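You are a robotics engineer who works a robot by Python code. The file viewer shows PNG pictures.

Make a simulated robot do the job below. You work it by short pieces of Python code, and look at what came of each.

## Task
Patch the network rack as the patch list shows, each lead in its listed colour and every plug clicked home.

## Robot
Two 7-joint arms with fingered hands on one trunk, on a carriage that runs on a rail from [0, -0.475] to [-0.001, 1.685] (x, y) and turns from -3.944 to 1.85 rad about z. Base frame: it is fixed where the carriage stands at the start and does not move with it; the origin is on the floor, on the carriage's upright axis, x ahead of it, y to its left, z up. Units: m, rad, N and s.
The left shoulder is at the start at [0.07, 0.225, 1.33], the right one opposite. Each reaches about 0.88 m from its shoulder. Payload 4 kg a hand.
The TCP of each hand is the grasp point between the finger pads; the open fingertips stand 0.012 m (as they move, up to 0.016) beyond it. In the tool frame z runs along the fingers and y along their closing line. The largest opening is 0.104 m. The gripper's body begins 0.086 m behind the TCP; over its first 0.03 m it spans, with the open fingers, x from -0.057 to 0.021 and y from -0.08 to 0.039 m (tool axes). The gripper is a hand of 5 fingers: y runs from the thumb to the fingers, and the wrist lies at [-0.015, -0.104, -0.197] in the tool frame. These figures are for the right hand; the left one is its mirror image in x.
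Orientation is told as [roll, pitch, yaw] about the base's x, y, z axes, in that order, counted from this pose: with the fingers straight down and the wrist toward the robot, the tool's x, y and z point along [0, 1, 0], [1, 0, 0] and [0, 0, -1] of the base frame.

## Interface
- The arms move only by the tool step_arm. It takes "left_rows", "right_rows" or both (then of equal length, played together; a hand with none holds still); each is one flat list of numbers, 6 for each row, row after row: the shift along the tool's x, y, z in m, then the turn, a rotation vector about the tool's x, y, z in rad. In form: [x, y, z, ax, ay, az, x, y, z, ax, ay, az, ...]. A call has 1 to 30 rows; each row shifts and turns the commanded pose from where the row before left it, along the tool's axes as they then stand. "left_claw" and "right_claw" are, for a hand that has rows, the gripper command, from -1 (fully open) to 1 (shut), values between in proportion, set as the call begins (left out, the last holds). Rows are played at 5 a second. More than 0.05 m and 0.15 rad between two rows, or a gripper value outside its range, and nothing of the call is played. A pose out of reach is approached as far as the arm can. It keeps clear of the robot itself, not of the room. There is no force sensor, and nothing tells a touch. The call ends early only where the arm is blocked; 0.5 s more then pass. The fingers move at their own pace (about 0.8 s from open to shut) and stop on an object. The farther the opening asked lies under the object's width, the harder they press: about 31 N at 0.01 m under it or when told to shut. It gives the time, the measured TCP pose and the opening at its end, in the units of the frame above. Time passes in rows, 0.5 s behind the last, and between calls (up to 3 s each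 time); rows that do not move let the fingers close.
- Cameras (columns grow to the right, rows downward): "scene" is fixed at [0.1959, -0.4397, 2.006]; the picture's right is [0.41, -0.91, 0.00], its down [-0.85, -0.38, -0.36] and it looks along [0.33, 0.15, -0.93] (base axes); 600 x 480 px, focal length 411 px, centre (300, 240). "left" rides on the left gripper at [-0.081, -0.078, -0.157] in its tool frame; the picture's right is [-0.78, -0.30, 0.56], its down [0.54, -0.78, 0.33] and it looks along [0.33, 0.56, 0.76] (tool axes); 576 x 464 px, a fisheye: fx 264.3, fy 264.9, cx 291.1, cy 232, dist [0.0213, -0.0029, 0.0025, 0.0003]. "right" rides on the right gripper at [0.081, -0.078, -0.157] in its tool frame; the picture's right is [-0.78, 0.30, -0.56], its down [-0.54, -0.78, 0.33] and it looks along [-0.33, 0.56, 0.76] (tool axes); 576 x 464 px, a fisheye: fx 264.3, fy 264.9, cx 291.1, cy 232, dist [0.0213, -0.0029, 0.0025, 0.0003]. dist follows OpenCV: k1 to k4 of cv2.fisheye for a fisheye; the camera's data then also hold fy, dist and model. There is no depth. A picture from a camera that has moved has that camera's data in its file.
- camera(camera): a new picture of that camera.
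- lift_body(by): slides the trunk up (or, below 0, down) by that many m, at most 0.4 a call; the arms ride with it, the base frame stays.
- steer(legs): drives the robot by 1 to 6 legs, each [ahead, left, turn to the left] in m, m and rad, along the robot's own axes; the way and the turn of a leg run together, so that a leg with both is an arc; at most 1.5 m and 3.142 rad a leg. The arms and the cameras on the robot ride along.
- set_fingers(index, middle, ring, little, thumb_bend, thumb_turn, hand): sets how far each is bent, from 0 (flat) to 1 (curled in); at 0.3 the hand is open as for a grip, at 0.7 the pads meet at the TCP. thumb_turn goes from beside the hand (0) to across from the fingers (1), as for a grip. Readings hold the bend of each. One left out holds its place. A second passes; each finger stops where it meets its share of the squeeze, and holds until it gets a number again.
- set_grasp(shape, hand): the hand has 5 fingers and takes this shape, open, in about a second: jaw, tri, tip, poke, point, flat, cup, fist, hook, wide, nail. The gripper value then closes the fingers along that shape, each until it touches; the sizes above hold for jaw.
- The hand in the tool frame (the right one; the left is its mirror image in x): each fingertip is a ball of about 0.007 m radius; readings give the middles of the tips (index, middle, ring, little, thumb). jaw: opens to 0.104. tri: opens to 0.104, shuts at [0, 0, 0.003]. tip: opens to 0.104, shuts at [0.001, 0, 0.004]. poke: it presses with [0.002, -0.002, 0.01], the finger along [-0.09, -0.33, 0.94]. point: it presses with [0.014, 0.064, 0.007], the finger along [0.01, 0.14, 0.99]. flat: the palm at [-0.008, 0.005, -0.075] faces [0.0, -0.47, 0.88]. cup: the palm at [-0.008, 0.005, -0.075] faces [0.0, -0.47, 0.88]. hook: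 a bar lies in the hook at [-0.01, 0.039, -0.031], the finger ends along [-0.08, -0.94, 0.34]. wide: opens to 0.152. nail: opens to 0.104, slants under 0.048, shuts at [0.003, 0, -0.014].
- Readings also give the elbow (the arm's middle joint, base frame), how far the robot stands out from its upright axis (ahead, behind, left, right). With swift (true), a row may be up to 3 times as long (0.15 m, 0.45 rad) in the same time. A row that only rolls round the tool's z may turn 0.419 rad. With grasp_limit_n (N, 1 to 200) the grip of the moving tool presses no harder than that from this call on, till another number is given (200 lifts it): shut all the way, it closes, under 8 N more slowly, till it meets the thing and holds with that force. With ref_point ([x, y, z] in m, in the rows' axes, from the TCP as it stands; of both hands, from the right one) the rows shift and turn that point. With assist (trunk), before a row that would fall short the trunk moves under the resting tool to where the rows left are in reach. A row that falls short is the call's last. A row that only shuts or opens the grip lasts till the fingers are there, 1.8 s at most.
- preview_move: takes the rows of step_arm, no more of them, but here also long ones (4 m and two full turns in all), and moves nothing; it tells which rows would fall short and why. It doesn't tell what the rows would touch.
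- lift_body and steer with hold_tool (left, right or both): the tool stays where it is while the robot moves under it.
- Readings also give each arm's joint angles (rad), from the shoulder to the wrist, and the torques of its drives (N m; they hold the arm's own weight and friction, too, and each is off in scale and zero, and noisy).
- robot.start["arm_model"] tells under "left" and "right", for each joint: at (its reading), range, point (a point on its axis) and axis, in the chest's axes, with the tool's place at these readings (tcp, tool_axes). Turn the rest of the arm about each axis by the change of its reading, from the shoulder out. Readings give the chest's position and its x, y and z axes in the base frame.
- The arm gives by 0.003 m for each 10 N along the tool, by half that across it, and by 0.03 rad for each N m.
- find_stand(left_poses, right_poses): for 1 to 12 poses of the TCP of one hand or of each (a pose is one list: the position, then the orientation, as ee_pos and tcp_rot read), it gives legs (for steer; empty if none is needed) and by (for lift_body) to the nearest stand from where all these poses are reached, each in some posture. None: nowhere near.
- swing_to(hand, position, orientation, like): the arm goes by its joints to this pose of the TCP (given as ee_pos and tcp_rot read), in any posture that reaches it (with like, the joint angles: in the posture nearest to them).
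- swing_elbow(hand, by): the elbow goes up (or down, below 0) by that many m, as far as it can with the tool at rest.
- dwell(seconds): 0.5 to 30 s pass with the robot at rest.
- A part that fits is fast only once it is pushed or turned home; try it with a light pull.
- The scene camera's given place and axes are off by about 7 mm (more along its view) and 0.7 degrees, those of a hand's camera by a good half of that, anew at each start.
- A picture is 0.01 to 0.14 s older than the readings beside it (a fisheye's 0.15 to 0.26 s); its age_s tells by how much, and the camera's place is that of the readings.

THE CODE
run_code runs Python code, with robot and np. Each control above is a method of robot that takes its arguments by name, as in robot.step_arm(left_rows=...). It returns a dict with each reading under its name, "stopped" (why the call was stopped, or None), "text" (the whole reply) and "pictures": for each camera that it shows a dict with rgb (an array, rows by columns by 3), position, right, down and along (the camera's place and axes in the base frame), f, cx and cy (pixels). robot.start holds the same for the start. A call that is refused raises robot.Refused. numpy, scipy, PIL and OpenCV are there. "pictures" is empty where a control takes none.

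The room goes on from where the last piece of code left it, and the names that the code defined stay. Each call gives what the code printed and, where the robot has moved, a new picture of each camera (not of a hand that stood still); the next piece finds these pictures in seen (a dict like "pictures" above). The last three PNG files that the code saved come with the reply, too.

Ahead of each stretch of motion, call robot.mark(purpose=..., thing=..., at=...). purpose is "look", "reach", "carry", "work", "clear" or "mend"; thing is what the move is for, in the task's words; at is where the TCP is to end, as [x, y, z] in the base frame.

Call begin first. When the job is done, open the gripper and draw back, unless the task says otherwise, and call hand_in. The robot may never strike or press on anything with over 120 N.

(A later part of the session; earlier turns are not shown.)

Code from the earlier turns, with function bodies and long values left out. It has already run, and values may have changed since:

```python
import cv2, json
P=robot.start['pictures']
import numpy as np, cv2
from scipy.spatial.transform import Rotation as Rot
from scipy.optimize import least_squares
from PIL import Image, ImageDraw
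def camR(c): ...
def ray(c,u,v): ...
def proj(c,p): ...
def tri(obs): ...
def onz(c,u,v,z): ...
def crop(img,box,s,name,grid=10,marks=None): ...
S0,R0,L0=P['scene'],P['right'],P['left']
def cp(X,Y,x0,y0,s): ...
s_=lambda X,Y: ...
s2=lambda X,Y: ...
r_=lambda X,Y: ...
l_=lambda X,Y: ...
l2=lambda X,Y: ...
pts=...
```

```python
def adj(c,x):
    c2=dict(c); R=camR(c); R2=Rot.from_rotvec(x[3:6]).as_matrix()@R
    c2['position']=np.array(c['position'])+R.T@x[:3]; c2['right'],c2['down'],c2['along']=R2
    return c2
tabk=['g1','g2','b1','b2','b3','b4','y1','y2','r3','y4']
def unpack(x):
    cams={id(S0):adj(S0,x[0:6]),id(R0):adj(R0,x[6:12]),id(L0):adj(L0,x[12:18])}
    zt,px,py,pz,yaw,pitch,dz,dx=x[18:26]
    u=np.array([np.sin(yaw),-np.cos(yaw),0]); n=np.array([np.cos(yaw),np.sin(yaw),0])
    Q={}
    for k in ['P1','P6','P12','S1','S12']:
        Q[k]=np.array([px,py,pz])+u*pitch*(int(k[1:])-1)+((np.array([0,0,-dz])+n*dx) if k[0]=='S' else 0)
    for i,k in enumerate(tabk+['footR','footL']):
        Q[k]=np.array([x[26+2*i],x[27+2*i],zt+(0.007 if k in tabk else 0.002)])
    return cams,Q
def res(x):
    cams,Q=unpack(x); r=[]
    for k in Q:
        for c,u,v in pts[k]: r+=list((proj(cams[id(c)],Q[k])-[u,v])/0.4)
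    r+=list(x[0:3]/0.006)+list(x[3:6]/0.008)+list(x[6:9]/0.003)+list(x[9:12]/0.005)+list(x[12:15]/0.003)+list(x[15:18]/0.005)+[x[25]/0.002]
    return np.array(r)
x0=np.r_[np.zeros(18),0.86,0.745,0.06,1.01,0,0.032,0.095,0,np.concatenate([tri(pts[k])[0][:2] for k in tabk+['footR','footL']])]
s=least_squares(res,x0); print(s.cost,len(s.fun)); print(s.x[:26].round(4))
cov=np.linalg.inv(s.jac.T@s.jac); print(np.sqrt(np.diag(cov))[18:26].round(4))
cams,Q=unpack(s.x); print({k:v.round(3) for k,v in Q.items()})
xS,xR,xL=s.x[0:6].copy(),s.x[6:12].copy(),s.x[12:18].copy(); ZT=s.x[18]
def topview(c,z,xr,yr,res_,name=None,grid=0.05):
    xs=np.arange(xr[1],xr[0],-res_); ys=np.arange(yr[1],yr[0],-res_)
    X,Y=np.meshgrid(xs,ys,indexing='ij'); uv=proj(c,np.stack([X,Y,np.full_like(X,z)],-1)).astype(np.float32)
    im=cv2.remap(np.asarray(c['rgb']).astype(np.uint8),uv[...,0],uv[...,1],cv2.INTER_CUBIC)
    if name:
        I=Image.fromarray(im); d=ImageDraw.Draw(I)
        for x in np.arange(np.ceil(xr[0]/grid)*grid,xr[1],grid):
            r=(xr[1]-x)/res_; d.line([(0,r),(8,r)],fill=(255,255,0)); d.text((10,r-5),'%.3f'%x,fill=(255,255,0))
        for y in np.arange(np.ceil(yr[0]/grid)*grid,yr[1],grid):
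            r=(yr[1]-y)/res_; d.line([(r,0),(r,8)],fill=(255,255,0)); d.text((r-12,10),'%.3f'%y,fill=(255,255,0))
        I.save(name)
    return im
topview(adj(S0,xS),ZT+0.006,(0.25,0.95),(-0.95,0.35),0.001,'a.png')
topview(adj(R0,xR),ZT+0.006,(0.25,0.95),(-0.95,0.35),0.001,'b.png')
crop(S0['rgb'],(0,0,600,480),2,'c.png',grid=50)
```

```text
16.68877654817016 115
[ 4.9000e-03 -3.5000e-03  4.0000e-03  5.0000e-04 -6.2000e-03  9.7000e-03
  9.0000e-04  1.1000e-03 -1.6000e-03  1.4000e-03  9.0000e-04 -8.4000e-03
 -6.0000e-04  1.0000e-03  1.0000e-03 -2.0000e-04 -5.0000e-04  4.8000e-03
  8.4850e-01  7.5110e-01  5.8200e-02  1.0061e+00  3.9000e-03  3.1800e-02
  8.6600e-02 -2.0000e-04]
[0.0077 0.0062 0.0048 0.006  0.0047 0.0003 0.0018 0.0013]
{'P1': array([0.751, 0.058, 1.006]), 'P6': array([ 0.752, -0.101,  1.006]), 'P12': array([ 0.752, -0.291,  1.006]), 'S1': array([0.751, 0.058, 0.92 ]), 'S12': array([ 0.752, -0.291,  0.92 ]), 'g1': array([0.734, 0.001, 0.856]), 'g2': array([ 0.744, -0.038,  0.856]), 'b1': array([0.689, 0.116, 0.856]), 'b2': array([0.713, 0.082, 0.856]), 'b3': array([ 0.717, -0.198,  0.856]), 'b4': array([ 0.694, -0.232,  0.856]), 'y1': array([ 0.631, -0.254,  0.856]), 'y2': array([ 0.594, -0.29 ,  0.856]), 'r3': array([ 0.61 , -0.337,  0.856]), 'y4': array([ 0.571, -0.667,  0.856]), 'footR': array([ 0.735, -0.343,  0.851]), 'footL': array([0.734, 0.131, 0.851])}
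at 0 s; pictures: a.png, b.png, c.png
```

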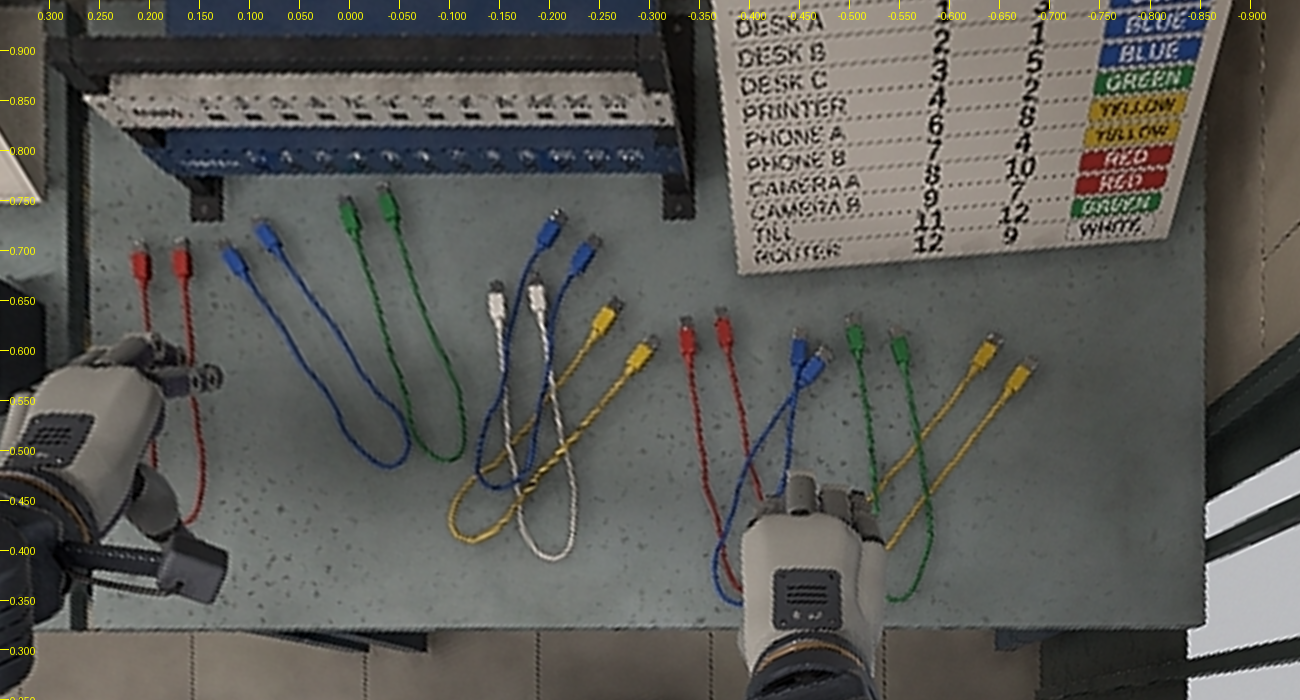

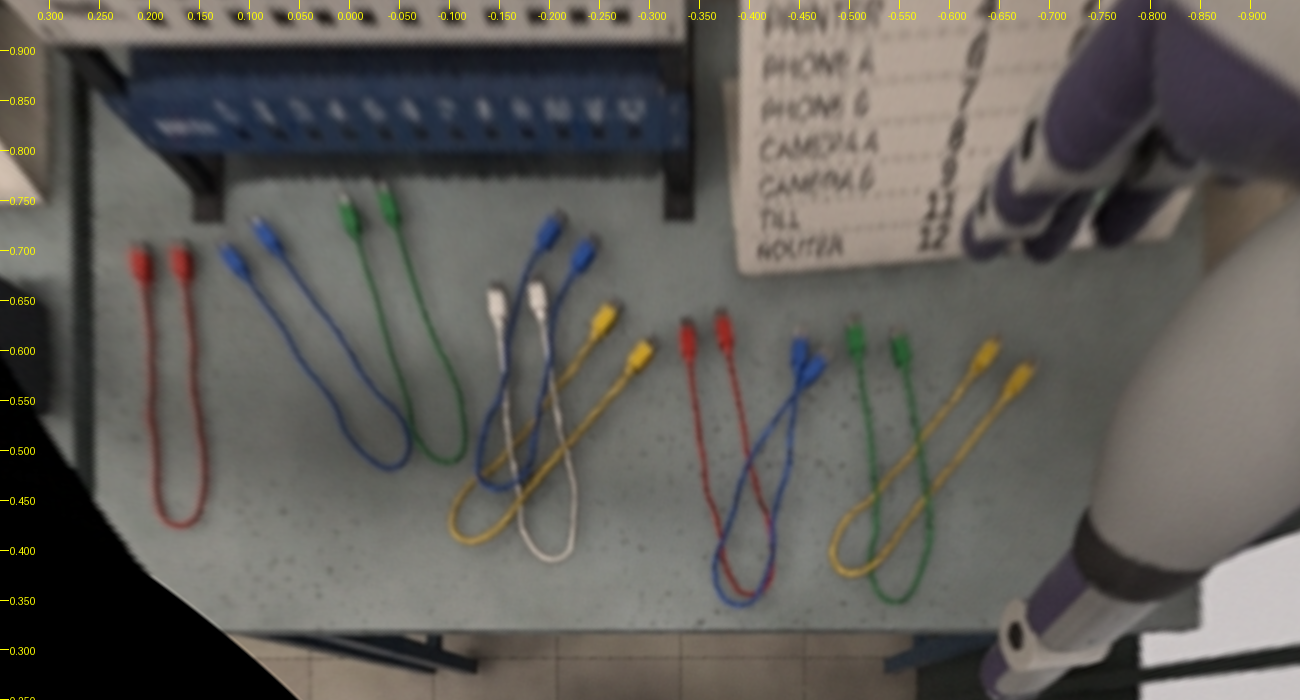

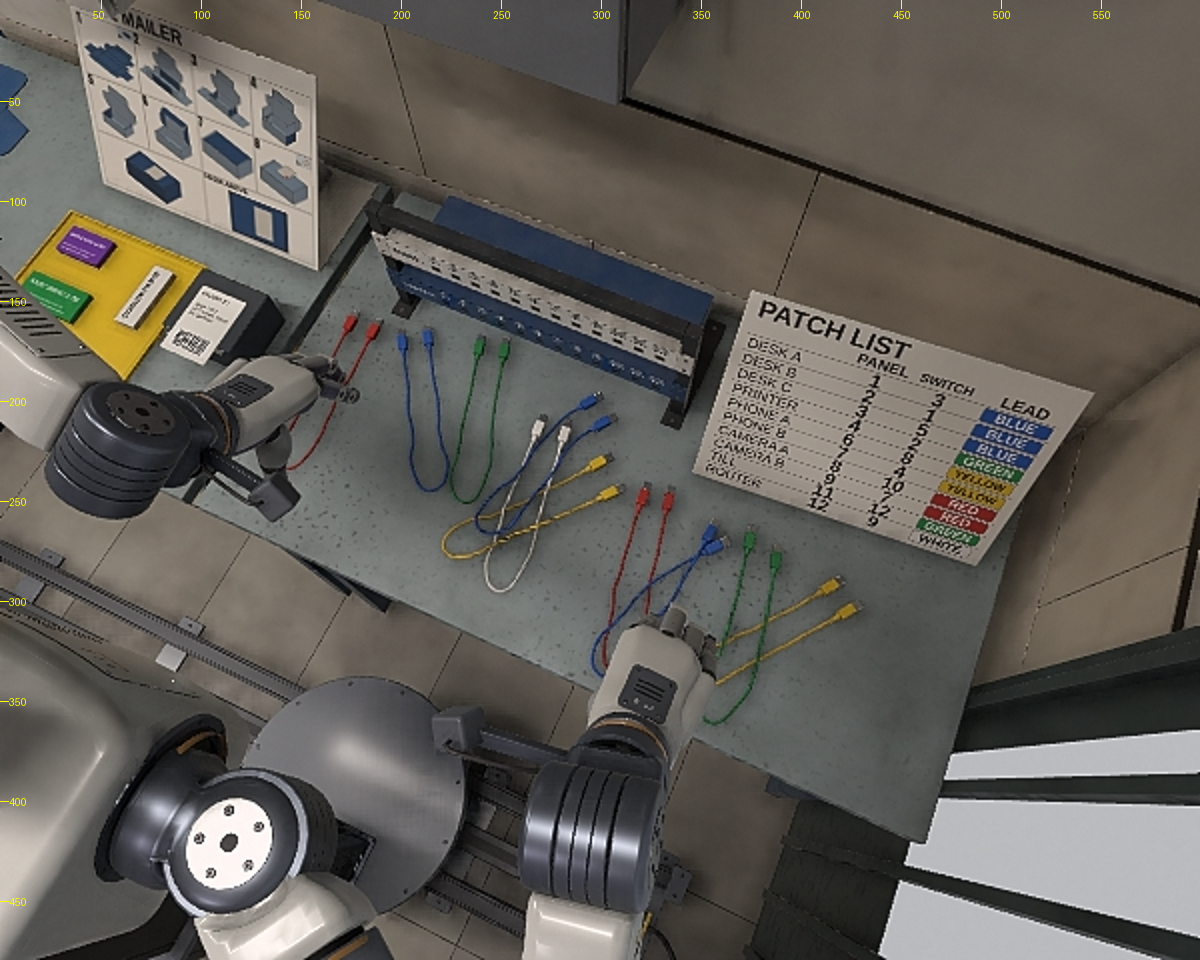

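```python
AM=robot.start['arm_model']
R0m=np.array([[0,1,0],[1,0,0],[0,0,-1.]]).T
def rpy2R(r): return Rot.from_euler('xyz',r).as_matrix()@R0m
def R2rpy(R): return Rot.from_matrix(R@R0m.T).as_euler('xyz')
def fk(side,q,full=False):
    m=AM[side]; R=np.eye(3); t=np.zeros(3); pts_=[]
    for i in range(7):
        p=np.array(m['point'][i]); a=np.array(m['axis'][i]); a=a/np.linalg.norm(a)
        pts_.append(R@p+t)
        Ri=Rot.from_rotvec(a*(q[i]-m['at'][i])).as_matrix()
        t=t+R@(p-Ri@p); R=R@Ri
    T=R@np.array(m['tcp'])+t; A=R@np.array(m['tool_axes']).T
    return (T,A,pts_) if full else (T,A)
def Rz(a): return Rot.from_euler('z',a).as_matrix()
def ik(side,p,R,q0,st,w=0.01):
    c=np.array([0,st[0],st[2]]); Rb=Rz(st[1]); pc=Rb.T@(np.array(p)-c); Rc=Rb.T@R
    rg=np.array(AM[side]['range'])
    def f(q):
        T,A=fk(side,q)
        return np.r_[(T-pc)*10,Rot.from_matrix(A@Rc.T).as_rotvec()*2,w*(q-q0)]
    s=least_squares(f,np.clip(q0,rg[:,0]+.02,rg[:,1]-.02),bounds=(rg[:,0],rg[:,1]),max_nfev=60)
    T,A,pp=fk(side,s.x,True)
    return s.x,np.linalg.norm(s.fun[:6]),min((s.x-rg[:,0]).min(),(rg[:,1]-s.x).min()),Rb@pp[3]+c
def Rg(h,al,side='right'):
    x=np.array([np.cos(al)*np.cos(h),np.cos(al)*np.sin(h),np.sin(al)]); z=np.array([np.sin(al)*np.cos(h),np.sin(al)*np.sin(h),-np.cos(al)])
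    if side=='left': x=-x
    return np.array([x,np.cross(z,x),z]).T
d2r=np.pi/180
al=35*d2r
poses=[((.685,.21,.858),0),((.689,.116,.858),30),((.74,-.04,.858),12),((.717,-.2,.858),-30),((.594,-.29,.858),-42),((.58,-.46,.858),-42),((.6,-.55,.858),8),((.571,-.667,.858),-38),((.73,.058,.92),0),((.73,-.29,.92),0),((.73,.058,1.006),0),((.73,-.29,1.006),0)]
q0=np.array(AM['right']['at'])
for st in [(0,0,1.2),(0.1,0.3,1.2),(0.05,0.5,1.25),(0.05,0.7,1.25),(0.05,0.7,1.33)]:
    print(st)
    q=q0.copy()
    for p,h in poses:
        q,e,m,el=ik('right',p,Rg(h*d2r,al),q0,st)
        print('  ',p,h,q.round(2),round(e,3),round(m,2),el.round(2))
print(robot.find_stand(right_poses=[list(p)+list(R2rpy(Rg(h*d2r,al))) for p,h in poses]))
```

```text
(0, 0, 1.2)
   (0.685, 0.21, 0.858) 0 [ 1.19 -0.4  -1.57  0.7   0.46 -1.5   2.87] 0.841 0.0 [ 0.35 -0.07  1.09]
   (0.689, 0.116, 0.858) 30 [ 1.17 -0.23 -1.54  0.85  0.32 -1.41  2.52] 0.0 0.17 [ 0.37 -0.13  1.07]
   (0.74, -0.04, 0.858) 12 [ 1.19 -0.02 -1.5   0.86  0.37 -1.48  2.6 ] 0.0 0.38 [ 0.39 -0.2   1.08]
   (0.717, -0.2, 0.858) -30 [ 1.27 -0.01 -1.6   0.56  0.67 -1.73  2.94] 0.0 0.06 [ 0.39 -0.2   1.1 ]
   (0.594, -0.29, 0.858) -42 [ 0.97  0.48 -1.17  1.33  0.42 -2.01  3.  ] 0.451 0.0 [ 0.33 -0.37  1.03]
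   (0.58, -0.46, 0.858) -42 [ 0.97  0.8  -1.21  1.42  0.48 -1.94  3.  ] 0.0 0.0 [ 0.28 -0.45  1.06]
   (0.6, -0.55, 0.858) 8 [ 0.71  1.22 -1.03  1.57  0.4  -1.02  2.34] 0.0 0.66 [ 0.16 -0.54  1.11]
   (0.571, -0.667, 0.858) -38 [ 0.98  1.05 -1.22  1.14  0.52 -1.45  2.69] 0.0 0.31 [ 0.23 -0.51  1.1 ]
   (0.73, 0.058, 0.92) 0 [ 1.34 -0.4  -1.57  0.42  0.56 -1.56  2.68] 0.129 0.0 [ 0.37 -0.07  1.13]
   (0.73, -0.29, 0.92) 0 [ 1.17  0.53 -1.28  1.29  0.36 -1.61  2.49] 0.0 0.4 [ 0.35 -0.38  1.09]
   (0.73, 0.058, 1.006) 0 [ 1.49 -0.4  -1.57  0.46  0.67 -1.67  2.61] 0.064 0.0 [ 0.37 -0.07  1.18]
   (0.73, -0.29, 1.006) 0 [ 1.31  0.56 -1.27  1.36  0.46 -1.72  2.42] 0.0 0.29 [ 0.36 -0.39  1.13]
(0.1, 0.3, 1.2)
   (0.685, 0.21, 0.858) 0 [ 1.21 -0.04 -1.53  0.83  0.53 -1.83  2.95] 0.0 0.05 [0.43 0.03 1.08]
   (0.689, 0.116, 0.858) 30 [ 0.96  0.5  -1.27  1.56  0.19 -1.64  2.52] 0.0 0.37 [ 0.42 -0.16  1.03]
   (0.74, -0.04, 0.858) 12 [ 0.97  0.7  -1.22  1.47  0.29 -1.62  2.61] 0.0 0.39 [ 0.41 -0.22  1.05]
   (0.717, -0.2, 0.858) -30 [ 1.05  0.78 -1.27  1.23  0.54 -1.87  2.99] 0.0 0.01 [ 0.42 -0.24  1.08]
   (0.594, -0.29, 0.858) -42 [ 0.43  1.03 -0.61  1.67  0.41 -2.01  3.  ] 0.228 0.0 [ 0.31 -0.34  1.04]
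   (0.58, -0.46, 0.858) -42 [ 0.34  1.35 -0.69  1.52  0.62 -1.68  3.  ] 0.001 0.0 [ 0.27 -0.4   1.12]
   (0.6, -0.55, 0.858) 8 [ 1.34  1.71 -2.    1.41  0.52 -0.56  2.53] 0.001 0.47 [ 0.2  -0.43  1.2 ]
   (0.571, -0.667, 0.858) -38 [ 0.8   1.46 -1.39  0.93  0.88 -1.03  2.67] 0.0 0.33 [ 0.27 -0.4   1.16]
   (0.73, 0.058, 0.92) 0 [ 1.19  0.42 -1.34  1.29  0.43 -1.92  2.78] 0.0 0.09 [ 0.45 -0.12  1.09]
   (0.73, -0.29, 0.92) 0 [ 0.95  1.2  -1.14  1.56  0.49 -1.46  2.54] 0.0 0.47 [ 0.34 -0.36  1.13]
   (0.73, 0.058, 1.006) 0 [ 1.39  0.45 -1.4   1.36  0.6  -2.01  2.77] 0.0 0.0 [ 0.47 -0.13  1.15]
   (0.73, -0.29, 1.006) 0 [ 1.12  1.25 -1.12  1.63  0.58 -1.59  2.41] 0.0 0.42 [ 0.34 -0.36  1.15]
(0.05, 0.5, 1.25)
   (0.685, 0.21, 0.858) 0 [ 1.09  0.06 -1.39  0.77  0.42 -1.81  3.  ] 0.0 0.0 [0.44 0.03 1.1 ]
   (0.689, 0.116, 0.858) 30 [ 0.86  0.61 -1.25  1.54  0.16 -1.63  2.66] 0.0 0.34 [ 0.45 -0.16  1.06]
   (0.74, -0.04, 0.858) 12 [ 0.83  0.83 -1.2   1.5   0.29 -1.61  2.78] 0.0 0.22 [ 0.45 -0.24  1.09]
   (0.717, -0.2, 0.858) -30 [ 0.66  0.84 -0.82  1.3   0.34 -1.92  3.  ] 0.0 0.0 [ 0.42 -0.25  1.07]
   (0.594, -0.29, 0.858) -42 [-0.05  0.88 -0.1   1.73  0.19 -2.01  3.  ] 0.238 0.0 [ 0.3  -0.34  1.03]
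   (0.58, -0.46, 0.858) -42 [ 2.14  1.89 -2.57  1.68  0.68 -1.53  3.  ] 0.392 0.0 [ 0.26 -0.43  1.18]
   (0.6, -0.55, 0.858) 8 [ 2.46  2.43 -2.28  1.48  0.33 -0.82  1.72] 0.0 0.13 [ 0.15 -0.39  1.05]
   (0.571, -0.667, 0.858) -38 [ 2.69  2.21 -2.45  1.07  0.14 -1.24  2.35] 0.0 0.11 [ 0.24 -0.39  1.07]
   (0.73, 0.058, 0.92) 0 [ 1.08  0.56 -1.3   1.33  0.43 -1.92  2.91] 0.0 0.08 [ 0.48 -0.13  1.11]
   (0.73, -0.29, 0.92) 0 [ 0.84  1.4  -1.27  1.66  0.54 -1.4   2.82] 0.0 0.18 [ 0.38 -0.38  1.2 ]
   (0.73, 0.058, 1.006) 0 [ 1.32  0.62 -1.45  1.44  0.65 -2.01  2.94] 0.0 0.0 [ 0.5  -0.14  1.18]
   (0.73, -0.29, 1.006) 0 [ 1.02  1.49 -1.25  1.76  0.63 -1.52  2.68] 0.0 0.32 [ 0.37 -0.39  1.23]
(0.05, 0.7, 1.25)
   (0.685, 0.21, 0.858) 0 [ 0.92  0.37 -1.11  1.1   0.26 -1.97  3.  ] 0.0 0.0 [0.47 0.01 1.06]
   (0.689, 0.116, 0.858) 30 [ 0.74  0.88 -1.18  1.71  0.22 -1.66  2.79] 0.0 0.22 [ 0.48 -0.17  1.09]
   (0.74, -0.04, 0.858) 12 [ 0.72  1.13 -1.19  1.65  0.4  -1.58  2.94] 0.0 0.06 [ 0.48 -0.24  1.13]
   (0.717, -0.2, 0.858) -30 [ 0.21  1.   -0.34  1.45  0.32 -1.94  3.  ] 0.0 0.0 [ 0.42 -0.26  1.07]
   (0.594, -0.29, 0.858) -42 [ 2.8   2.57 -2.57  1.84 -0.08 -2.01  2.62] 0.309 0.0 [ 0.26 -0.28  0.98]
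   (0.58, -0.46, 0.858) -42 [ 2.49  2.44 -2.39  1.62  0.08 -1.74  2.66] 0.0 0.13 [ 0.24 -0.34  1.04]
   (0.6, -0.55, 0.858) 8 [ 2.21  2.57 -2.08  1.43  0.44 -0.71  1.72] 0.0 0.0 [ 0.16 -0.37  1.08]
   (0.571, -0.667, 0.858) -38 [ 2.4   2.33 -2.12  1.01  0.18 -1.15  2.31] 0.0 0.24 [ 0.26 -0.37  1.08]
   (0.73, 0.058, 0.92) 0 [ 0.96  0.87 -1.21  1.53  0.5  -1.96  3.  ] 0.0 0.0 [ 0.51 -0.14  1.12]
   (0.73, -0.29, 0.92) 0 [ 1.03  1.69 -1.65  1.74  0.61 -1.25  2.98] 0.0 0.02 [ 0.4  -0.35  1.26]
   (0.73, 0.058, 1.006) 0 [ 1.28  0.96 -1.44  1.64  0.72 -2.01  3.  ] 0.067 0.0 [ 0.53 -0.15  1.19]
   (0.73, -0.29, 1.006) 0 [ 1.25  1.82 -1.6   1.85  0.68 -1.4   2.75] 0.0 0.25 [ 0.37 -0.37  1.27]
(0.05, 0.7, 1.33)
   (0.685, 0.21, 0.858) 0 [ 0.83  0.24 -1.04  0.83  0.11 -1.77  3.  ] 0.0 0.0 [0.43 0.04 1.11]
   (0.689, 0.116, 0.858) 30 [ 0.65  0.78 -1.21  1.51  0.13 -1.52  2.85] 0.0 0.15 [ 0.47 -0.15  1.13]
   (0.74, -0.04, 0.858) 12 [ 0.61  1.   -1.18  1.44  0.3  -1.46  2.99] 0.0 0.01 [ 0.47 -0.21  1.17]
   (0.717, -0.2, 0.858) -30 [ 0.22  0.85 -0.36  1.23  0.19 -1.77  3.  ] 0.0 0.0 [ 0.41 -0.22  1.11]
   (0.594, -0.29, 0.858) -42 [ 1.44  1.2  -2.57  1.16  1.7  -1.22  3.  ] 1.01 0.0 [ 0.5  -0.23  1.3 ]
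   (0.58, -0.46, 0.858) -42 [ 2.69  2.57 -2.46  1.41 -0.12 -1.56  2.62] 0.0 0.0 [ 0.24 -0.3   1.07]
   (0.6, -0.55, 0.858) 8 [ 2.36  2.57 -2.22  1.21  0.32 -0.54  1.76] 0.001 0.0 [ 0.18 -0.35  1.12]
   (0.571, -0.667, 0.858) -38 [ 2.68  2.34 -2.21  0.7  -0.01 -0.94  2.31] 0.0 0.22 [ 0.29 -0.33  1.12]
   (0.73, 0.058, 0.92) 0 [ 0.79  0.76 -1.11  1.37  0.35 -1.83  3.  ] 0.0 0.0 [ 0.49 -0.12  1.15]
   (0.73, -0.29, 0.92) 0 [ 1.8   1.59 -2.57  1.58  0.63 -1.1   3.  ] 0.192 0.0 [ 0.42 -0.33  1.31]
   (0.73, 0.058, 1.006) 0 [ 0.97  0.87 -1.2   1.54  0.5  -1.97  3.  ] 0.0 0.0 [ 0.51 -0.14  1.2 ]
   (0.73, -0.29, 1.006) 0 [ 1.05  1.7  -1.66  1.75  0.62 -1.26  2.97] 0.0 0.04 [ 0.4  -0.35  1.34]
{'stopped': None, 'text': 'legs: [[-0.0001, 0.0758, 0.0], [0.0, 0.0, 0.524]]\nby: -0.2', 'legs': [[-0.0001, 0.0758, 0.0], [0.0, 0.0, 0.524]], 'by': -0.2, 'pictures': {}}
at 0 s; pictures: scene
```

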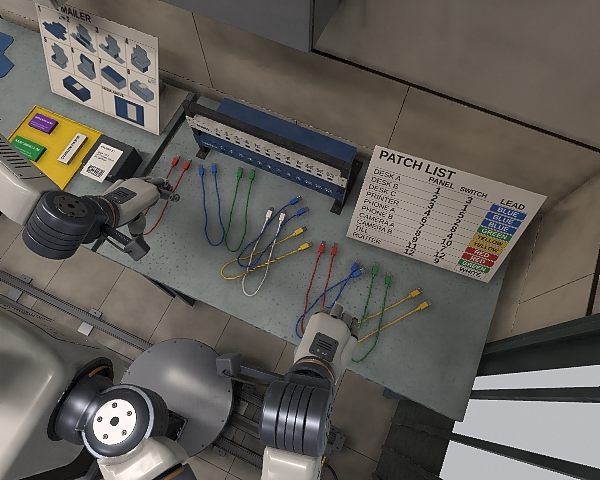

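```python
def ik2(side,p,R,q0,st):
    c=np.array([0,st[0],st[2]]); Rb=Rz(st[1]); pc=Rb.T@(np.array(p)-c); Rc=Rb.T@R
    rg=np.array(AM[side]['range']); mid=rg.mean(1); hw=(rg[:,1]-rg[:,0])/2
    def f(q):
        T,A=fk(side,q)
        return np.r_[(T-pc)*30,Rot.from_matrix(A@Rc.T).as_rotvec()*6,0.1*((q-mid)/hw)**3]
    s=least_squares(f,np.clip(q0,rg[:,0]+.02,rg[:,1]-.02),bounds=(rg[:,0],rg[:,1]),max_nfev=80)
    T,A,pp=fk(side,s.x,True)
    return s.x,np.linalg.norm(s.fun[:6]),min((s.x-rg[:,0]).min(),(rg[:,1]-s.x).min()),Rb@pp[3]+c
qL=np.array([1.1,0.6,-1.3,1.4,0.4,-1.5,2.5])
print(np.array(AM['left']['at']))
import time
for side,sts,qi in [('left',[(-0.3,-0.5,1.25),(-0.2,-0.7,1.25),(-0.35,-0.3,1.2),(-0.3,-0.7,1.3)],np.array([1.1,0.6,-1.3,1.4,-0.4,1.5,-2.5]))]:
  for st in sts:
    print(side,st)
    for p,h in poses:
        q,e,m,el=ik2(side,p,Rg(h*d2r,al,side),qi,st)
        print('  ',p,h,q.round(2),round(e,3),round(m,2),el.round(2))
print(robot.find_stand(left_poses=[list(p)+list(R2rpy(Rg(h*d2r,al,'left'))) for p,h in poses])['text'])
```

```text
[ 2.21133  0.1384  -1.57341  2.05809 -1.5804   1.57062 -1.22138]
left (-0.3, -0.5, 1.25)
   (0.685, 0.21, 0.858) 0 [ 0.1   1.59 -0.93  1.47 -2.64  0.87 -0.15] 0.002 0.22 [0.34 0.16 1.24]
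   (0.689, 0.116, 0.858) 30 [ 0.93  0.91 -2.57  0.03 -2.86 -1.55 -3.  ] 11.798 0.0 [0.44 0.01 1.11]
   (0.74, -0.04, 0.858) 12 [ 0.5  -0.03  0.67  1.41  2.11  1.28 -1.3 ] 0.001 0.38 [ 0.33 -0.22  0.96]
   (0.717, -0.2, 0.858) -30 [ 1.22  1.04 -1.85  1.71 -2.76  1.3  -0.23] 0.002 0.11 [0.46 0.03 1.18]
   (0.594, -0.29, 0.858) -42 [ 1.28  0.9  -2.04  2.03 -2.86  1.52 -0.06] 0.003 0.0 [ 0.48 -0.01  1.18]
   (0.58, -0.46, 0.858) -42 [ 1.46  0.33 -2.18  1.69 -2.48  1.53  0.12] 0.002 0.38 [ 0.5  -0.21  1.2 ]
   (0.6, -0.55, 0.858) 8 [ 1.03 -0.4  -0.71  0.29  2.86  1.81 -0.14] 0.183 0.0 [ 0.34 -0.39  1.1 ]
   (0.571, -0.667, 0.858) -38 [ 1.26 -0.29 -1.97  0.7  -2.37  1.46 -0.24] 0.004 0.11 [ 0.38 -0.38  1.14]
   (0.73, 0.058, 0.92) 0 [ 0.98  1.44 -1.45  1.65 -2.58  1.34 -0.31] 0.001 0.28 [0.38 0.13 1.22]
   (0.73, -0.29, 0.92) 0 [ 1.55  0.56 -2.09  1.37 -2.13  1.63  0.1 ] 0.001 0.37 [ 0.51 -0.13  1.23]
   (0.73, 0.058, 1.006) 0 [ 0.96  1.53 -1.21  1.75 -2.5   1.47 -0.48] 0.001 0.36 [0.36 0.15 1.24]
   (0.73, -0.29, 1.006) 0 [ 1.75  0.59 -2.14  1.48 -2.01  1.7   0.05] 0.001 0.31 [ 0.51 -0.12  1.29]
left (-0.2, -0.7, 1.25)
   (0.685, 0.21, 0.858) 0 [ 1.11  0.46 -2.57  2.51 -1.82  2.01 -3.  ] 15.182 0.0 [ 0.5  -0.14  1.1 ]
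   (0.689, 0.116, 0.858) 30 [ 0.86  0.87 -2.57  1.43 -2.86  1.45 -3.  ] 12.879 0.0 [0.48 0.02 1.09]
   (0.74, -0.04, 0.858) 12 [ 1.41  0.32 -2.57  2.51 -1.97  2.01 -3.  ] 14.219 0.0 [ 0.5  -0.2   1.18]
   (0.717, -0.2, 0.858) -30 [ 1.24  1.07 -1.88  1.74 -2.68  1.42 -0.1 ] 0.002 0.18 [0.51 0.04 1.18]
   (0.594, -0.29, 0.858) -42 [ 1.35  0.84 -2.11  1.99 -2.7   1.61  0.11] 0.002 0.16 [ 0.53 -0.04  1.19]
   (0.58, -0.46, 0.858) -42 [ 1.45  0.33 -2.15  1.55 -2.36  1.55  0.13] 0.001 0.41 [ 0.51 -0.21  1.2 ]
   (0.6, -0.55, 0.858) 8 [ 1.13 -0.4   0.18  0.13  2.1   1.67 -0.11] 0.914 0.0 [ 0.34 -0.36  1.13]
   (0.571, -0.667, 0.858) -38 [ 1.18 -0.4  -1.79  0.19 -2.47  1.31 -0.42] 0.368 0.0 [ 0.32 -0.37  1.13]
   (0.73, 0.058, 0.92) 0 [ 0.47 -0.    1.    1.79  2.33  1.24 -1.83] 0.001 0.4 [ 0.33 -0.17  0.95]
   (0.73, -0.29, 0.92) 0 [ 0.63 -0.15  0.26  1.31  2.01  1.66 -1.07] 0.001 0.25 [ 0.33 -0.25  0.99]
   (0.73, 0.058, 1.006) 0 [ 0.68  0.    1.02  1.9   2.23  1.33 -2.05] 0.001 0.4 [ 0.38 -0.2   0.99]
   (0.73, -0.29, 1.006) 0 [ 0.74 -0.19  0.29  1.43  1.92  1.74 -1.25] 0.001 0.21 [ 0.34 -0.27  1.02]
left (-0.35, -0.3, 1.2)
   (0.685, 0.21, 0.858) 0 [ 0.84  1.44 -1.33  1.38 -2.58  0.95 -0.56] 0.002 0.28 [0.28 0.15 1.16]
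   (0.689, 0.116, 0.858) 30 [ 0.76 -0.    0.94  1.32  1.9   1.19 -1.4 ] 0.001 0.4 [ 0.37 -0.21  0.96]
   (0.74, -0.04, 0.858) 12 [ 1.43  0.88 -1.95  1.35 -2.35  1.49 -0.13] 0.001 0.51 [0.42 0.02 1.16]
   (0.717, -0.2, 0.858) -30 [ 1.36  0.91 -1.86  1.69 -2.68  1.27 -0.4 ] 0.002 0.18 [0.42 0.03 1.15]
   (0.594, -0.29, 0.858) -42 [ 1.39  0.84 -1.99  2.06 -2.8   1.47 -0.24] 0.003 0.06 [0.43 0.01 1.15]
   (0.58, -0.46, 0.858) -42 [ 1.56  0.25 -2.15  1.76 -2.44  1.5   0.01] 0.002 0.41 [ 0.47 -0.19  1.19]
   (0.6, -0.55, 0.858) 8 [ 1.24 -0.4  -1.68  0.48 -2.38  1.87 -0.02] 0.077 0.0 [ 0.36 -0.39  1.1 ]
   (0.571, -0.667, 0.858) -38 [ 1.35 -0.35 -1.94  0.88 -2.38  1.51 -0.28] 0.004 0.06 [ 0.38 -0.37  1.12]
   (0.73, 0.058, 0.92) 0 [ 1.36  1.25 -1.68  1.55 -2.52  1.34 -0.5 ] 0.001 0.34 [0.34 0.11 1.17]
   (0.73, -0.29, 0.92) 0 [ 1.64  0.41 -2.09  1.34 -2.09  1.61 -0.03] 0.001 0.39 [ 0.47 -0.14  1.21]
   (0.73, 0.058, 1.006) 0 [ 1.54  1.3  -1.66  1.61 -2.45  1.47 -0.65] 0.001 0.42 [0.33 0.12 1.2 ]
   (0.73, -0.29, 1.006) 0 [ 1.83  0.42 -2.12  1.4  -1.97  1.67 -0.1 ] 0.001 0.34 [ 0.47 -0.13  1.27]
left (-0.3, -0.7, 1.3)
   (0.685, 0.21, 0.858) 0 [-0.27  0.8  -2.57  0.03 -2.86  0.91 -3.  ] 10.59 0.0 [0.29 0.06 1.07]
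   (0.689, 0.116, 0.858) 30 [ 0.58  0.99 -2.57  0.03 -2.86 -1.23 -3.  ] 10.308 0.0 [ 0.45 -0.02  1.13]
   (0.74, -0.04, 0.858) 12 [ 0.84  0.85 -2.57  0.03 -2.86 -1.41 -3.  ] 12.077 0.0 [ 0.48 -0.09  1.13]
   (0.717, -0.2, 0.858) -30 [ 0.94  1.24 -1.73  1.71 -2.86  1.23 -0.07] 0.003 0.0 [0.48 0.   1.22]
   (0.594, -0.29, 0.858) -42 [ 1.44  0.93 -2.5   2.01 -2.86  1.43  0.35] 0.009 0.0 [ 0.53 -0.1   1.26]
   (0.58, -0.46, 0.858) -42 [ 1.33  0.55 -2.19  1.73 -2.59  1.55  0.22] 0.002 0.27 [ 0.52 -0.23  1.22]
   (0.6, -0.55, 0.858) 8 [ 1.17  0.15 -2.57  0.03 -2.86 -1.74 -3.  ] 10.849 0.0 [ 0.46 -0.34  1.15]
   (0.571, -0.667, 0.858) -38 [ 1.24 -0.04 -2.04  0.89 -2.34  1.46 -0.05] 0.001 0.37 [ 0.42 -0.4   1.18]
   (0.73, 0.058, 0.92) 0 [ 0.49  0.1   1.28  1.63  2.47  1.01 -2.01] 0.002 0.39 [ 0.36 -0.24  1.01]
   (0.73, -0.29, 0.92) 0 [ 0.44 -0.09  0.38  1.48  2.1   1.51 -1.15] 0.001 0.32 [ 0.31 -0.29  1.  ]
   (0.73, 0.058, 1.006) 0 [ 0.65  0.13  1.28  1.77  2.42  1.16 -2.2 ] 0.002 0.44 [ 0.4  -0.26  1.04]
   (0.73, -0.29, 1.006) 0 [ 0.55 -0.12  0.41  1.62  2.03  1.62 -1.35] 0.001 0.28 [ 0.32 -0.32  1.02]
legs: [[0.0003, -0.3742, 0.0], [0.0, 0.0, -0.524]]
by: -0.2
at 0 s; pictures: scene
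```

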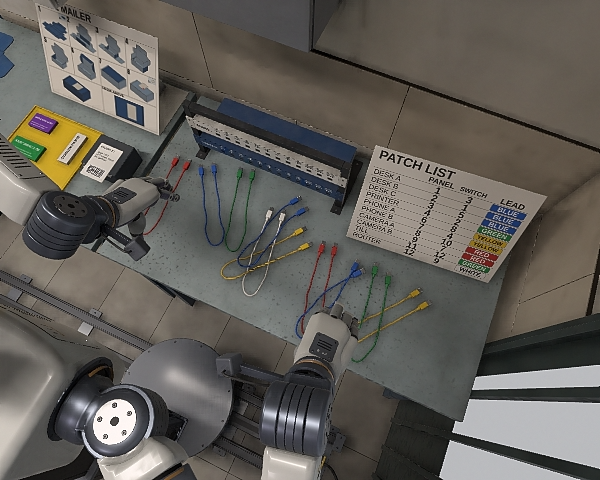

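```python
qi=np.array([1.4,0.8,-1.9,1.5,-2.4,1.5,-0.2])
for st in [(-0.4,-0.35,1.2),(-0.4,-0.5,1.2),(-0.37,-0.52,1.13),(-0.45,-0.3,1.2),(-0.4,-0.4,1.12),(-0.3,-0.5,1.15)]:
    out=[]
    for p,h in poses:
        q,e,m,el=ik2('left',p,Rg(h*d2r,al,'left'),qi,st)
        out.append((round(m,2) if e<0.02 else -1, round(q[3],1)))
    print(st,out)
Sc=adj(S0,xS); Rc=adj(R0,xR)
for uv in [(396,402),(381,478),(390,440)]: print(onz(Sc,*uv,0).round(2))
for uv in [(228,348),(205,415),(185,460)]: print(onz(Rc,*uv,0).round(2))
crop(R0['rgb'],(150,230,450,464),4,'a.png')
crop(S0['rgb'],(360,280,600,480),4,'b.png')
```

```text
(-0.4, -0.35, 1.2) [(np.float64(0.36), np.float64(1.3)), (np.float64(0.49), np.float64(1.3)), (np.float64(0.44), np.float64(1.4)), (np.float64(0.12), np.float64(1.7)), (np.float64(0.0), np.float64(2.1)), (np.float64(0.32), np.float64(1.9)), (np.float64(0.19), np.float64(1.0)), (np.float64(0.27), np.float64(1.2)), (np.float64(0.33), np.float64(1.5)), (np.float64(0.39), np.float64(1.5)), (np.float64(0.4), np.float64(1.6)), (np.float64(0.32), np.float64(1.6))]
(-0.4, -0.5, 1.2) [(np.float64(0.41), np.float64(1.3)), (np.float64(0.5), np.float64(1.4)), (np.float64(0.4), np.float64(1.5)), (np.float64(0.09), np.float64(1.8)), (-1, np.float64(2.2)), (np.float64(0.27), np.float64(2.0)), (np.float64(0.23), np.float64(1.2)), (np.float64(0.43), np.float64(1.4)), (np.float64(0.52), np.float64(1.6)), (np.float64(0.33), np.float64(1.6)), (np.float64(0.61), np.float64(1.7)), (np.float64(0.25), np.float64(1.7))]
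(-0.37, -0.52, 1.13) [(np.float64(0.52), np.float64(1.5)), (np.float64(0.61), np.float64(1.5)), (np.float64(0.39), np.float64(1.6)), (np.float64(0.21), np.float64(2.0)), (np.float64(0.09), np.float64(2.3)), (np.float64(0.37), np.float64(2.1)), (np.float64(0.18), np.float64(1.2)), (np.float64(0.4), np.float64(1.4)), (np.float64(0.61), np.float64(1.7)), (np.float64(0.26), np.float64(1.7)), (np.float64(0.52), np.float64(1.7)), (np.float64(0.19), np.float64(1.7))]
(-0.45, -0.3, 1.2) [(np.float64(0.44), np.float64(1.1)), (np.float64(0.5), np.float64(1.1)), (np.float64(0.42), np.float64(1.3)), (np.float64(0.11), np.float64(1.7)), (-1, np.float64(2.1)), (np.float64(0.22), np.float64(2.0)), (np.float64(0.23), np.float64(1.1)), (np.float64(0.34), np.float64(1.4)), (np.float64(0.35), np.float64(1.4)), (np.float64(0.42), np.float64(1.5)), (np.float64(0.42), np.float64(1.5)), (np.float64(0.35), np.float64(1.6))]
(-0.4, -0.4, 1.12) [(np.float64(0.59), np.float64(1.4)), (np.float64(0.43), np.float64(1.4)), (np.float64(0.43), np.float64(1.5)), (np.float64(0.24), np.float64(1.9)), (np.float64(0.12), np.float64(2.3)), (np.float64(0.41), np.float64(2.1)), (np.float64(0.18), np.float64(1.2)), (np.float64(0.35), np.float64(1.4)), (np.float64(0.4), np.float64(1.6)), (np.float64(0.3), np.float64(1.6)), (np.float64(0.45), np.float64(1.6)), (np.float64(0.25), np.float64(1.6))]
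(-0.3, -0.5, 1.15) [(np.float64(0.43), np.float64(1.6)), (np.float64(0.32), np.float64(1.6)), (np.float64(0.35), np.float64(1.6)), (np.float64(0.23), np.float64(1.9)), (np.float64(0.18), np.float64(2.2)), (np.float64(0.4), np.float64(1.9)), (np.float64(0.11), np.float64(0.6)), (np.float64(0.2), np.float64(1.0)), (np.float64(0.37), np.float64(1.8)), (np.float64(0.3), np.float64(1.5)), (np.float64(0.36), np.float64(1.8)), (np.float64(0.24), np.float64(1.5))]
[ 0.37 -0.86  0.  ]
[ 0.06 -0.91  0.  ]
[ 0.21 -0.89  0.  ]
[ 0.36 -0.88  0.  ]
[-0.04 -0.89  0.  ]
[-0.34 -0.88  0.  ]
at 0 s; pictures: a.png, b.png
```

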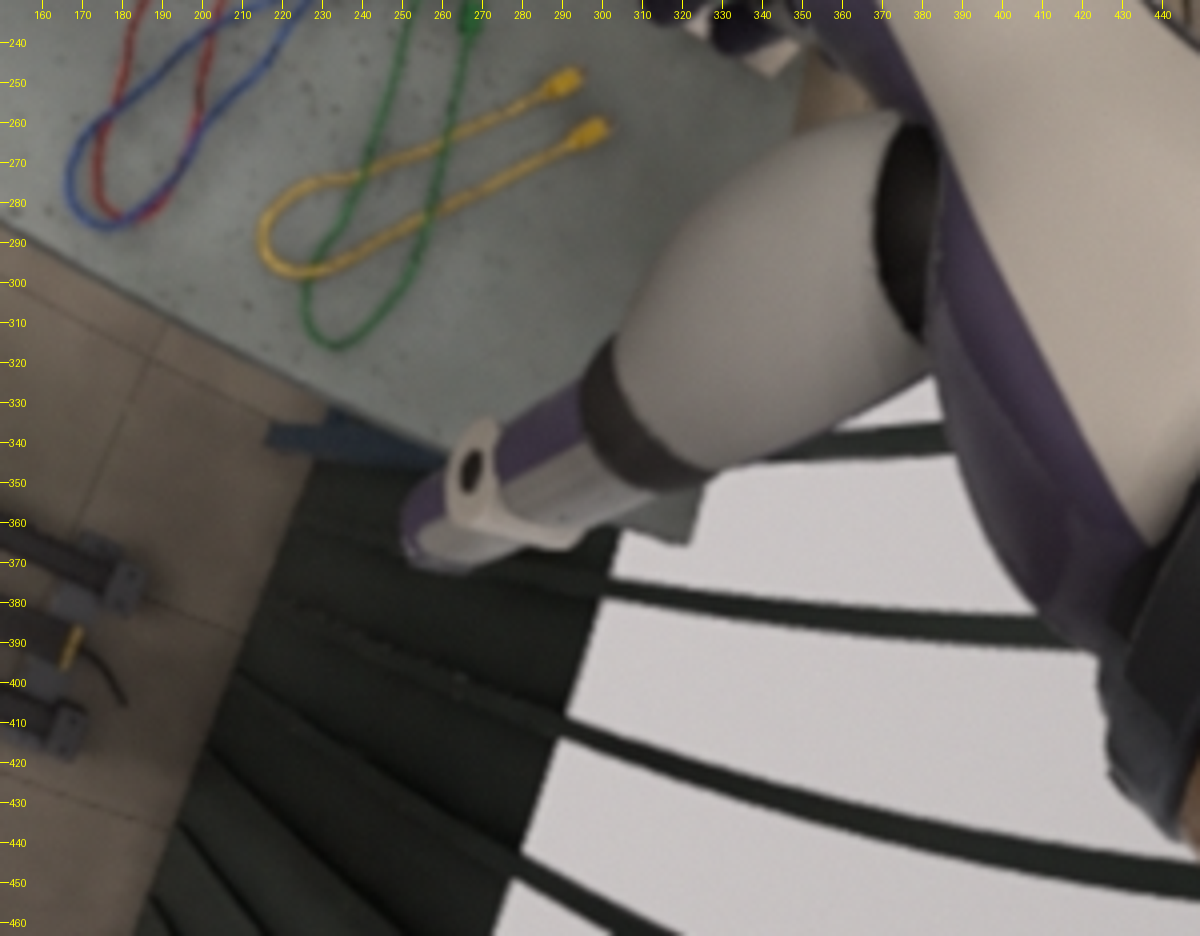

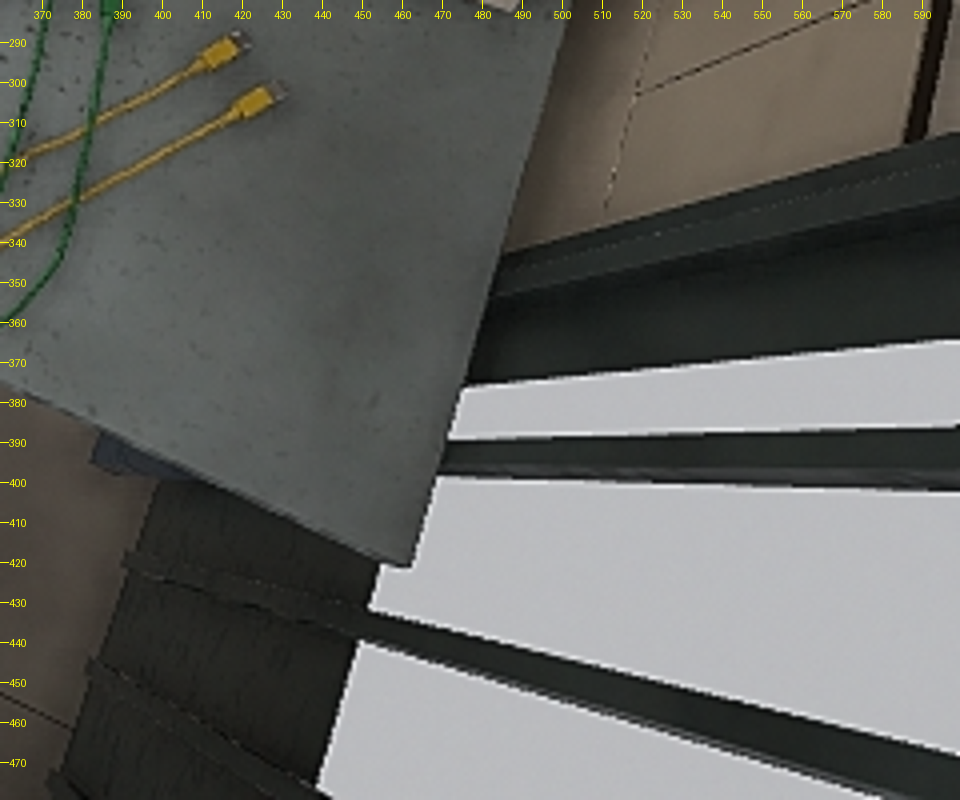

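```python
from scipy.spatial.transform import Slerp
from scipy.interpolate import PchipInterpolator
ST={'r':robot.start}
def upd(r):
    ST['r']=r
    if r.get('stopped'): print('STOPPED:',r['stopped'])
    return r
def pose(side='left',r=None):
    r=r or ST['r']; return np.array(r[side+'_ee_pos'],float),rpy2R(r[side+'_tcp_rot'])
def rows_from(p,R,seq):
    out=[]
    for p2,R2 in seq:
        out+=list(R.T@(p2-p))+list(Rot.from_matrix(R.T@R2).as_rotvec()); p,R=p2,R2
    return [float(a) for a in out]
def path(p,R,wps,v=0.04,w=0.12,n=None,ease=True):
    Ps=np.array([p]+[np.array(a,float) for a,b in wps]); Rs=[R]+[b for a,b in wps]
    seg=[max(np.linalg.norm(Ps[i+1]-Ps[i])/v,Rot.from_matrix(Rs[i].T@Rs[i+1]).magnitude()/w,1e-3) for i in range(len(wps))]
    T=np.r_[0,np.cumsum(seg)]
    f=PchipInterpolator(T,Ps) if len(wps)>1 else (lambda t:Ps[0]+(Ps[1]-Ps[0])*t/T[1])
    sl=Slerp(T,Rot.from_matrix(np.array(Rs)))
    N=n or int(np.ceil(T[-1]))+(1 if ease and T[-1]>1.5 else 0)
    while True:
        wts=np.ones(N)
        if ease and N>2: wts[0]=.55; wts[-1]=.45
        ts=np.minimum(np.cumsum(wts)/wts.sum()*T[-1],T[-1])
        seq=[(f(t),sl(t).as_matrix()) for t in ts]
        a=np.reshape(rows_from(p,R,seq),(-1,6))
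        if np.linalg.norm(a[:,:3],axis=1).max()<0.0495 and np.linalg.norm(a[:,3:],axis=1).max()<0.148: return seq
        N+=1
def show(r=None,side='left'):
    r=r or ST['r']
    print('t',r['clock'],side,np.round(r[side+'_ee_pos'],4),np.round(r[side+'_tcp_rot'],3),'gap',r[side+'_finger_gap'],'q',np.round(r[side+'_joint angles'],2),'el',np.round(r[side+'_elbow'],2))
pl,Rl=pose('left'); pr,Rr=pose('right')
sl_=path(pl,Rl,[((0.48,0.08,1.26),Rg(10*d2r,30*d2r,'left'))])
sr_=path(pr,Rr,[((0.27,-0.26,1.27),Rz(0.9)@Rr)],n=len(sl_))
print(len(sl_),len(sr_))
print(robot.preview_move(left_rows=rows_from(pl,Rl,sl_),right_rows=rows_from(pr,Rr,sr_))['text'])
q=np.array(AM['left']['at'])
for p_,R_ in sl_:
    q,e,m,el=ik('left',p_,R_,q,(0,0,1.33)); print(q.round(2),round(e,3),el.round(2))
```

```text
17 17
right hand would fall short: row 16 (row 16: joint 4 at its end (1 is at the shoulder); short by 0.012 m and 0.052 rad; the last pose is in reach with the trunk moved by -0.05 m; with assist the robot looks for a place from which the rows are in reach)
left fingertips at the last pose, as now bent (base frame): [[0.476, 0.139, 1.259], [0.462, 0.137, 1.25], [0.445, 0.135, 1.245], [0.423, 0.129, 1.254], [0.491, 0.023, 1.257]]
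right fingertips at the last pose, as now bent (base frame): [[0.302, -0.211, 1.266], [0.316, -0.221, 1.265], [0.329, -0.231, 1.269], [0.34, -0.242, 1.288], [0.234, -0.306, 1.267]]
[ 2.22  0.14 -1.59  2.06 -1.58  1.59 -1.17] 0.0 [0.34 0.25 1.53]
[ 2.23  0.14 -1.61  2.08 -1.59  1.62 -1.06] 0.0 [0.34 0.25 1.54]
[ 2.24  0.15 -1.63  2.08 -1.59  1.64 -0.95] 0.0 [0.34 0.25 1.54]
[ 2.25  0.15 -1.65  2.09 -1.59  1.67 -0.85] 0.0 [0.33 0.25 1.54]
[ 2.26  0.14 -1.68  2.09 -1.58  1.7  -0.74] 0.0 [0.33 0.25 1.54]
[ 2.26  0.14 -1.7   2.09 -1.57  1.73 -0.64] 0.0 [0.33 0.25 1.55]
[ 2.27  0.14 -1.73  2.08 -1.56  1.76 -0.55] 0.0 [0.33 0.25 1.55]
[ 2.27  0.14 -1.75  2.07 -1.54  1.78 -0.45] 0.0 [0.33 0.25 1.55]
[ 2.27  0.13 -1.77  2.05 -1.52  1.81 -0.36] 0.0 [0.33 0.25 1.55]
[ 2.27  0.13 -1.8   2.04 -1.5   1.83 -0.27] 0.0 [0.33 0.25 1.54]
[ 2.26  0.13 -1.82  2.02 -1.48  1.84 -0.18] 0.0 [0.33 0.25 1.54]
[ 2.26  0.13 -1.84  2.   -1.46  1.86 -0.09] 0.0 [0.34 0.25 1.54]
[ 2.25  0.13 -1.87  1.97 -1.44  1.88 -0.01] 0.0 [0.34 0.25 1.54]
[ 2.25  0.14 -1.89  1.94 -1.42  1.89  0.08] 0.0 [0.34 0.25 1.54]
[ 2.24  0.14 -1.91  1.91 -1.39  1.9   0.16] 0.0 [0.34 0.25 1.54]
[ 2.23  0.14 -1.93  1.88 -1.37  1.91  0.23] 0.0 [0.34 0.26 1.53]
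[ 2.23  0.15 -1.94  1.86 -1.36  1.91  0.27] 0.0 [0.34 0.26 1.53]
at 0 s; pictures: scene
```

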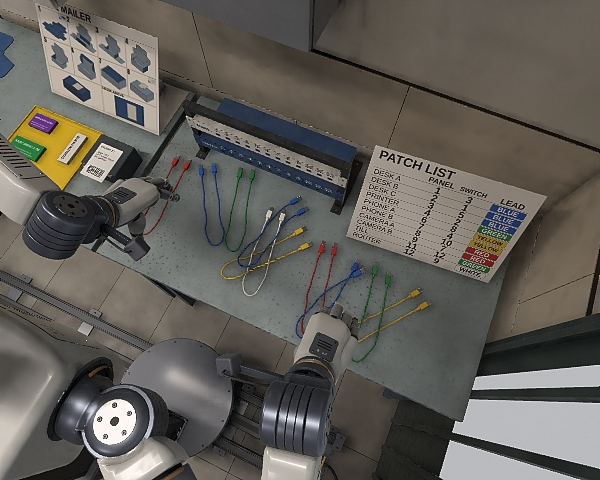

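```python
sr_=path(pr,Rr,[((0.31,-0.25,1.17),Rz(0.8)@Rr)],n=len(sl_))
t=robot.preview_move(left_rows=rows_from(pl,Rl,sl_),right_rows=rows_from(pr,Rr,sr_))['text']; print(t)
if 'short' not in t:
    robot.mark(purpose='reach',thing='blue lead',at=[0.713,0.082,0.86])
    r=upd(robot.step_arm(left_rows=rows_from(pl,Rl,sl_),right_rows=rows_from(pr,Rr,sr_)))
    print(r['text']); print(r['pictures'].keys())
    CMD={'left':sl_[-1],'right':sr_[-1]}
```

```text
right hand would fall short: row 9, 10, 11, 12, 14, 15, 17 (row 9: joint 4 at its end (1 is at the shoulder); short by 0.008 m and 0.017 rad; the last pose is in reach with the trunk moved by -0.1 m; with assist the robot looks for a place from which the rows are in reach)
left fingertips at the last pose, as now bent (base frame): [[0.476, 0.139, 1.259], [0.462, 0.137, 1.25], [0.445, 0.135, 1.245], [0.423, 0.129, 1.254], [0.491, 0.023, 1.257]]
right fingertips at the last pose, as now bent (base frame): [[0.347, -0.204, 1.166], [0.36, -0.215, 1.165], [0.372, -0.227, 1.17], [0.382, -0.239, 1.189], [0.27, -0.292, 1.168]]
at 0 s; pictures: scene
```

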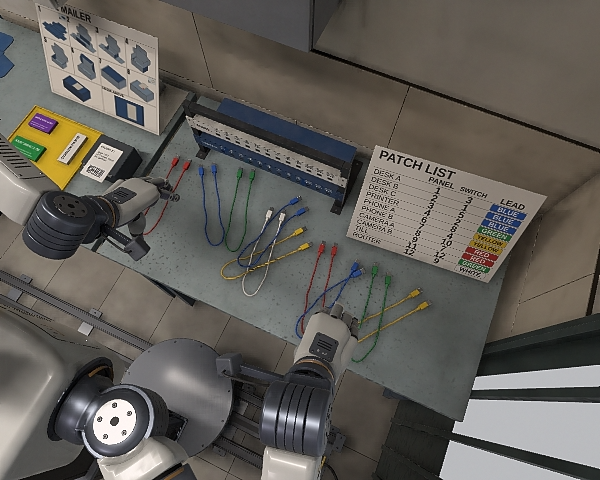

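```python
sr_=path(pr,Rr,[((0.345,-0.23,1.31),Rz(0.8)@Rr)],n=len(sl_))
t=robot.preview_move(left_rows=rows_from(pl,Rl,sl_),right_rows=rows_from(pr,Rr,sr_))['text']; print(t)
if 'short' not in t:
    robot.mark(purpose='reach',thing='blue lead',at=[0.713,0.082,0.86])
    r=upd(robot.step_arm(left_rows=rows_from(pl,Rl,sl_),right_rows=rows_from(pr,Rr,sr_)))
    print(r['text']); print(r['pictures'].keys())
    CMD={'left':sl_[-1],'right':sr_[-1]}
    print(R2rpy(sl_[-1][1]))
```

```text
every row is in reach
left fingertips at the last pose, as now bent (base frame): [[0.476, 0.139, 1.259], [0.462, 0.137, 1.25], [0.445, 0.135, 1.245], [0.423, 0.129, 1.254], [0.491, 0.023, 1.257]]
right fingertips at the last pose, as now bent (base frame): [[0.382, -0.184, 1.306], [0.395, -0.195, 1.305], [0.407, -0.207, 1.309], [0.416, -0.219, 1.328], [0.305, -0.272, 1.307]]
clock: 3.9
left_ee_pos: [0.4801, 0.0798, 1.2583]
left_tcp_rot: [-0.521, 0.004, 1.749]
left_finger_gap: 0.1037
left_shape: jaw
left_bend: [0.3, 0.3, 0.3, 0.3, 0.3, 0.97]
left_fingertips: [[-0.0058, 0.0586, 0.0035], [0.0106, 0.0592, 0.0043], [0.0279, 0.0601, -0.0007], [0.0433, 0.0578, -0.0188], [0.0005, -0.0588, 0.0024]]
left_joint angles: [2.265, 0.129, -1.991, 1.869, -1.328, 1.85, 0.264]
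left_joint torques: [14.75, 2.47, 4.37, -2.97, -0.32, 0.89, -0.14]
left_elbow: [0.3342, 0.2509, 1.5441]
right_ee_pos: [0.3458, -0.2293, 1.3087]
right_tcp_rot: [-0.002, 0.008, 0.798]
right_finger_gap: 0.1037
right_shape: jaw
right_bend: [0.3, 0.3, 0.3, 0.3, 0.3, 0.97]
right_fingertips: [[0.0065, 0.058, 0.003], [-0.0107, 0.0586, 0.004], [-0.028, 0.0592, -0.0001], [-0.0424, 0.0566, -0.0185], [0.0, -0.0595, 0.0025]]
right_joint angles: [1.452, 1.356, -0.705, 2.358, 1.93, -1.485, 0.3]
right_joint torques: [7.24, 1.59, 4.92, -3.12, -0.19, 0.89, -0.02]
right_elbow: [0.1565, -0.5571, 1.3349]
left joints allow a turn about the tool's z of: [2.793, -3.142]
right joints allow a turn about the tool's z of: [2.967, -3.316]
trunk travel left (down, up): [-0.825, 0.115]
robot x, y, heading: [-0.0014, -0.0001, -0.002]
stands out: [0.502, 0.228, 1.905, 0.695]
chest position: [0.0, -0.0009, 1.3319]
chest axes: [[1.0, 0.0, 0.0002], [0.0, 1.0, 0.0001], [-0.0002, -0.0001, 1.0]]
dict_keys([])
[-0.52359878  0.          1.74532925]
at 4 s; pictures: scene, right, left
```

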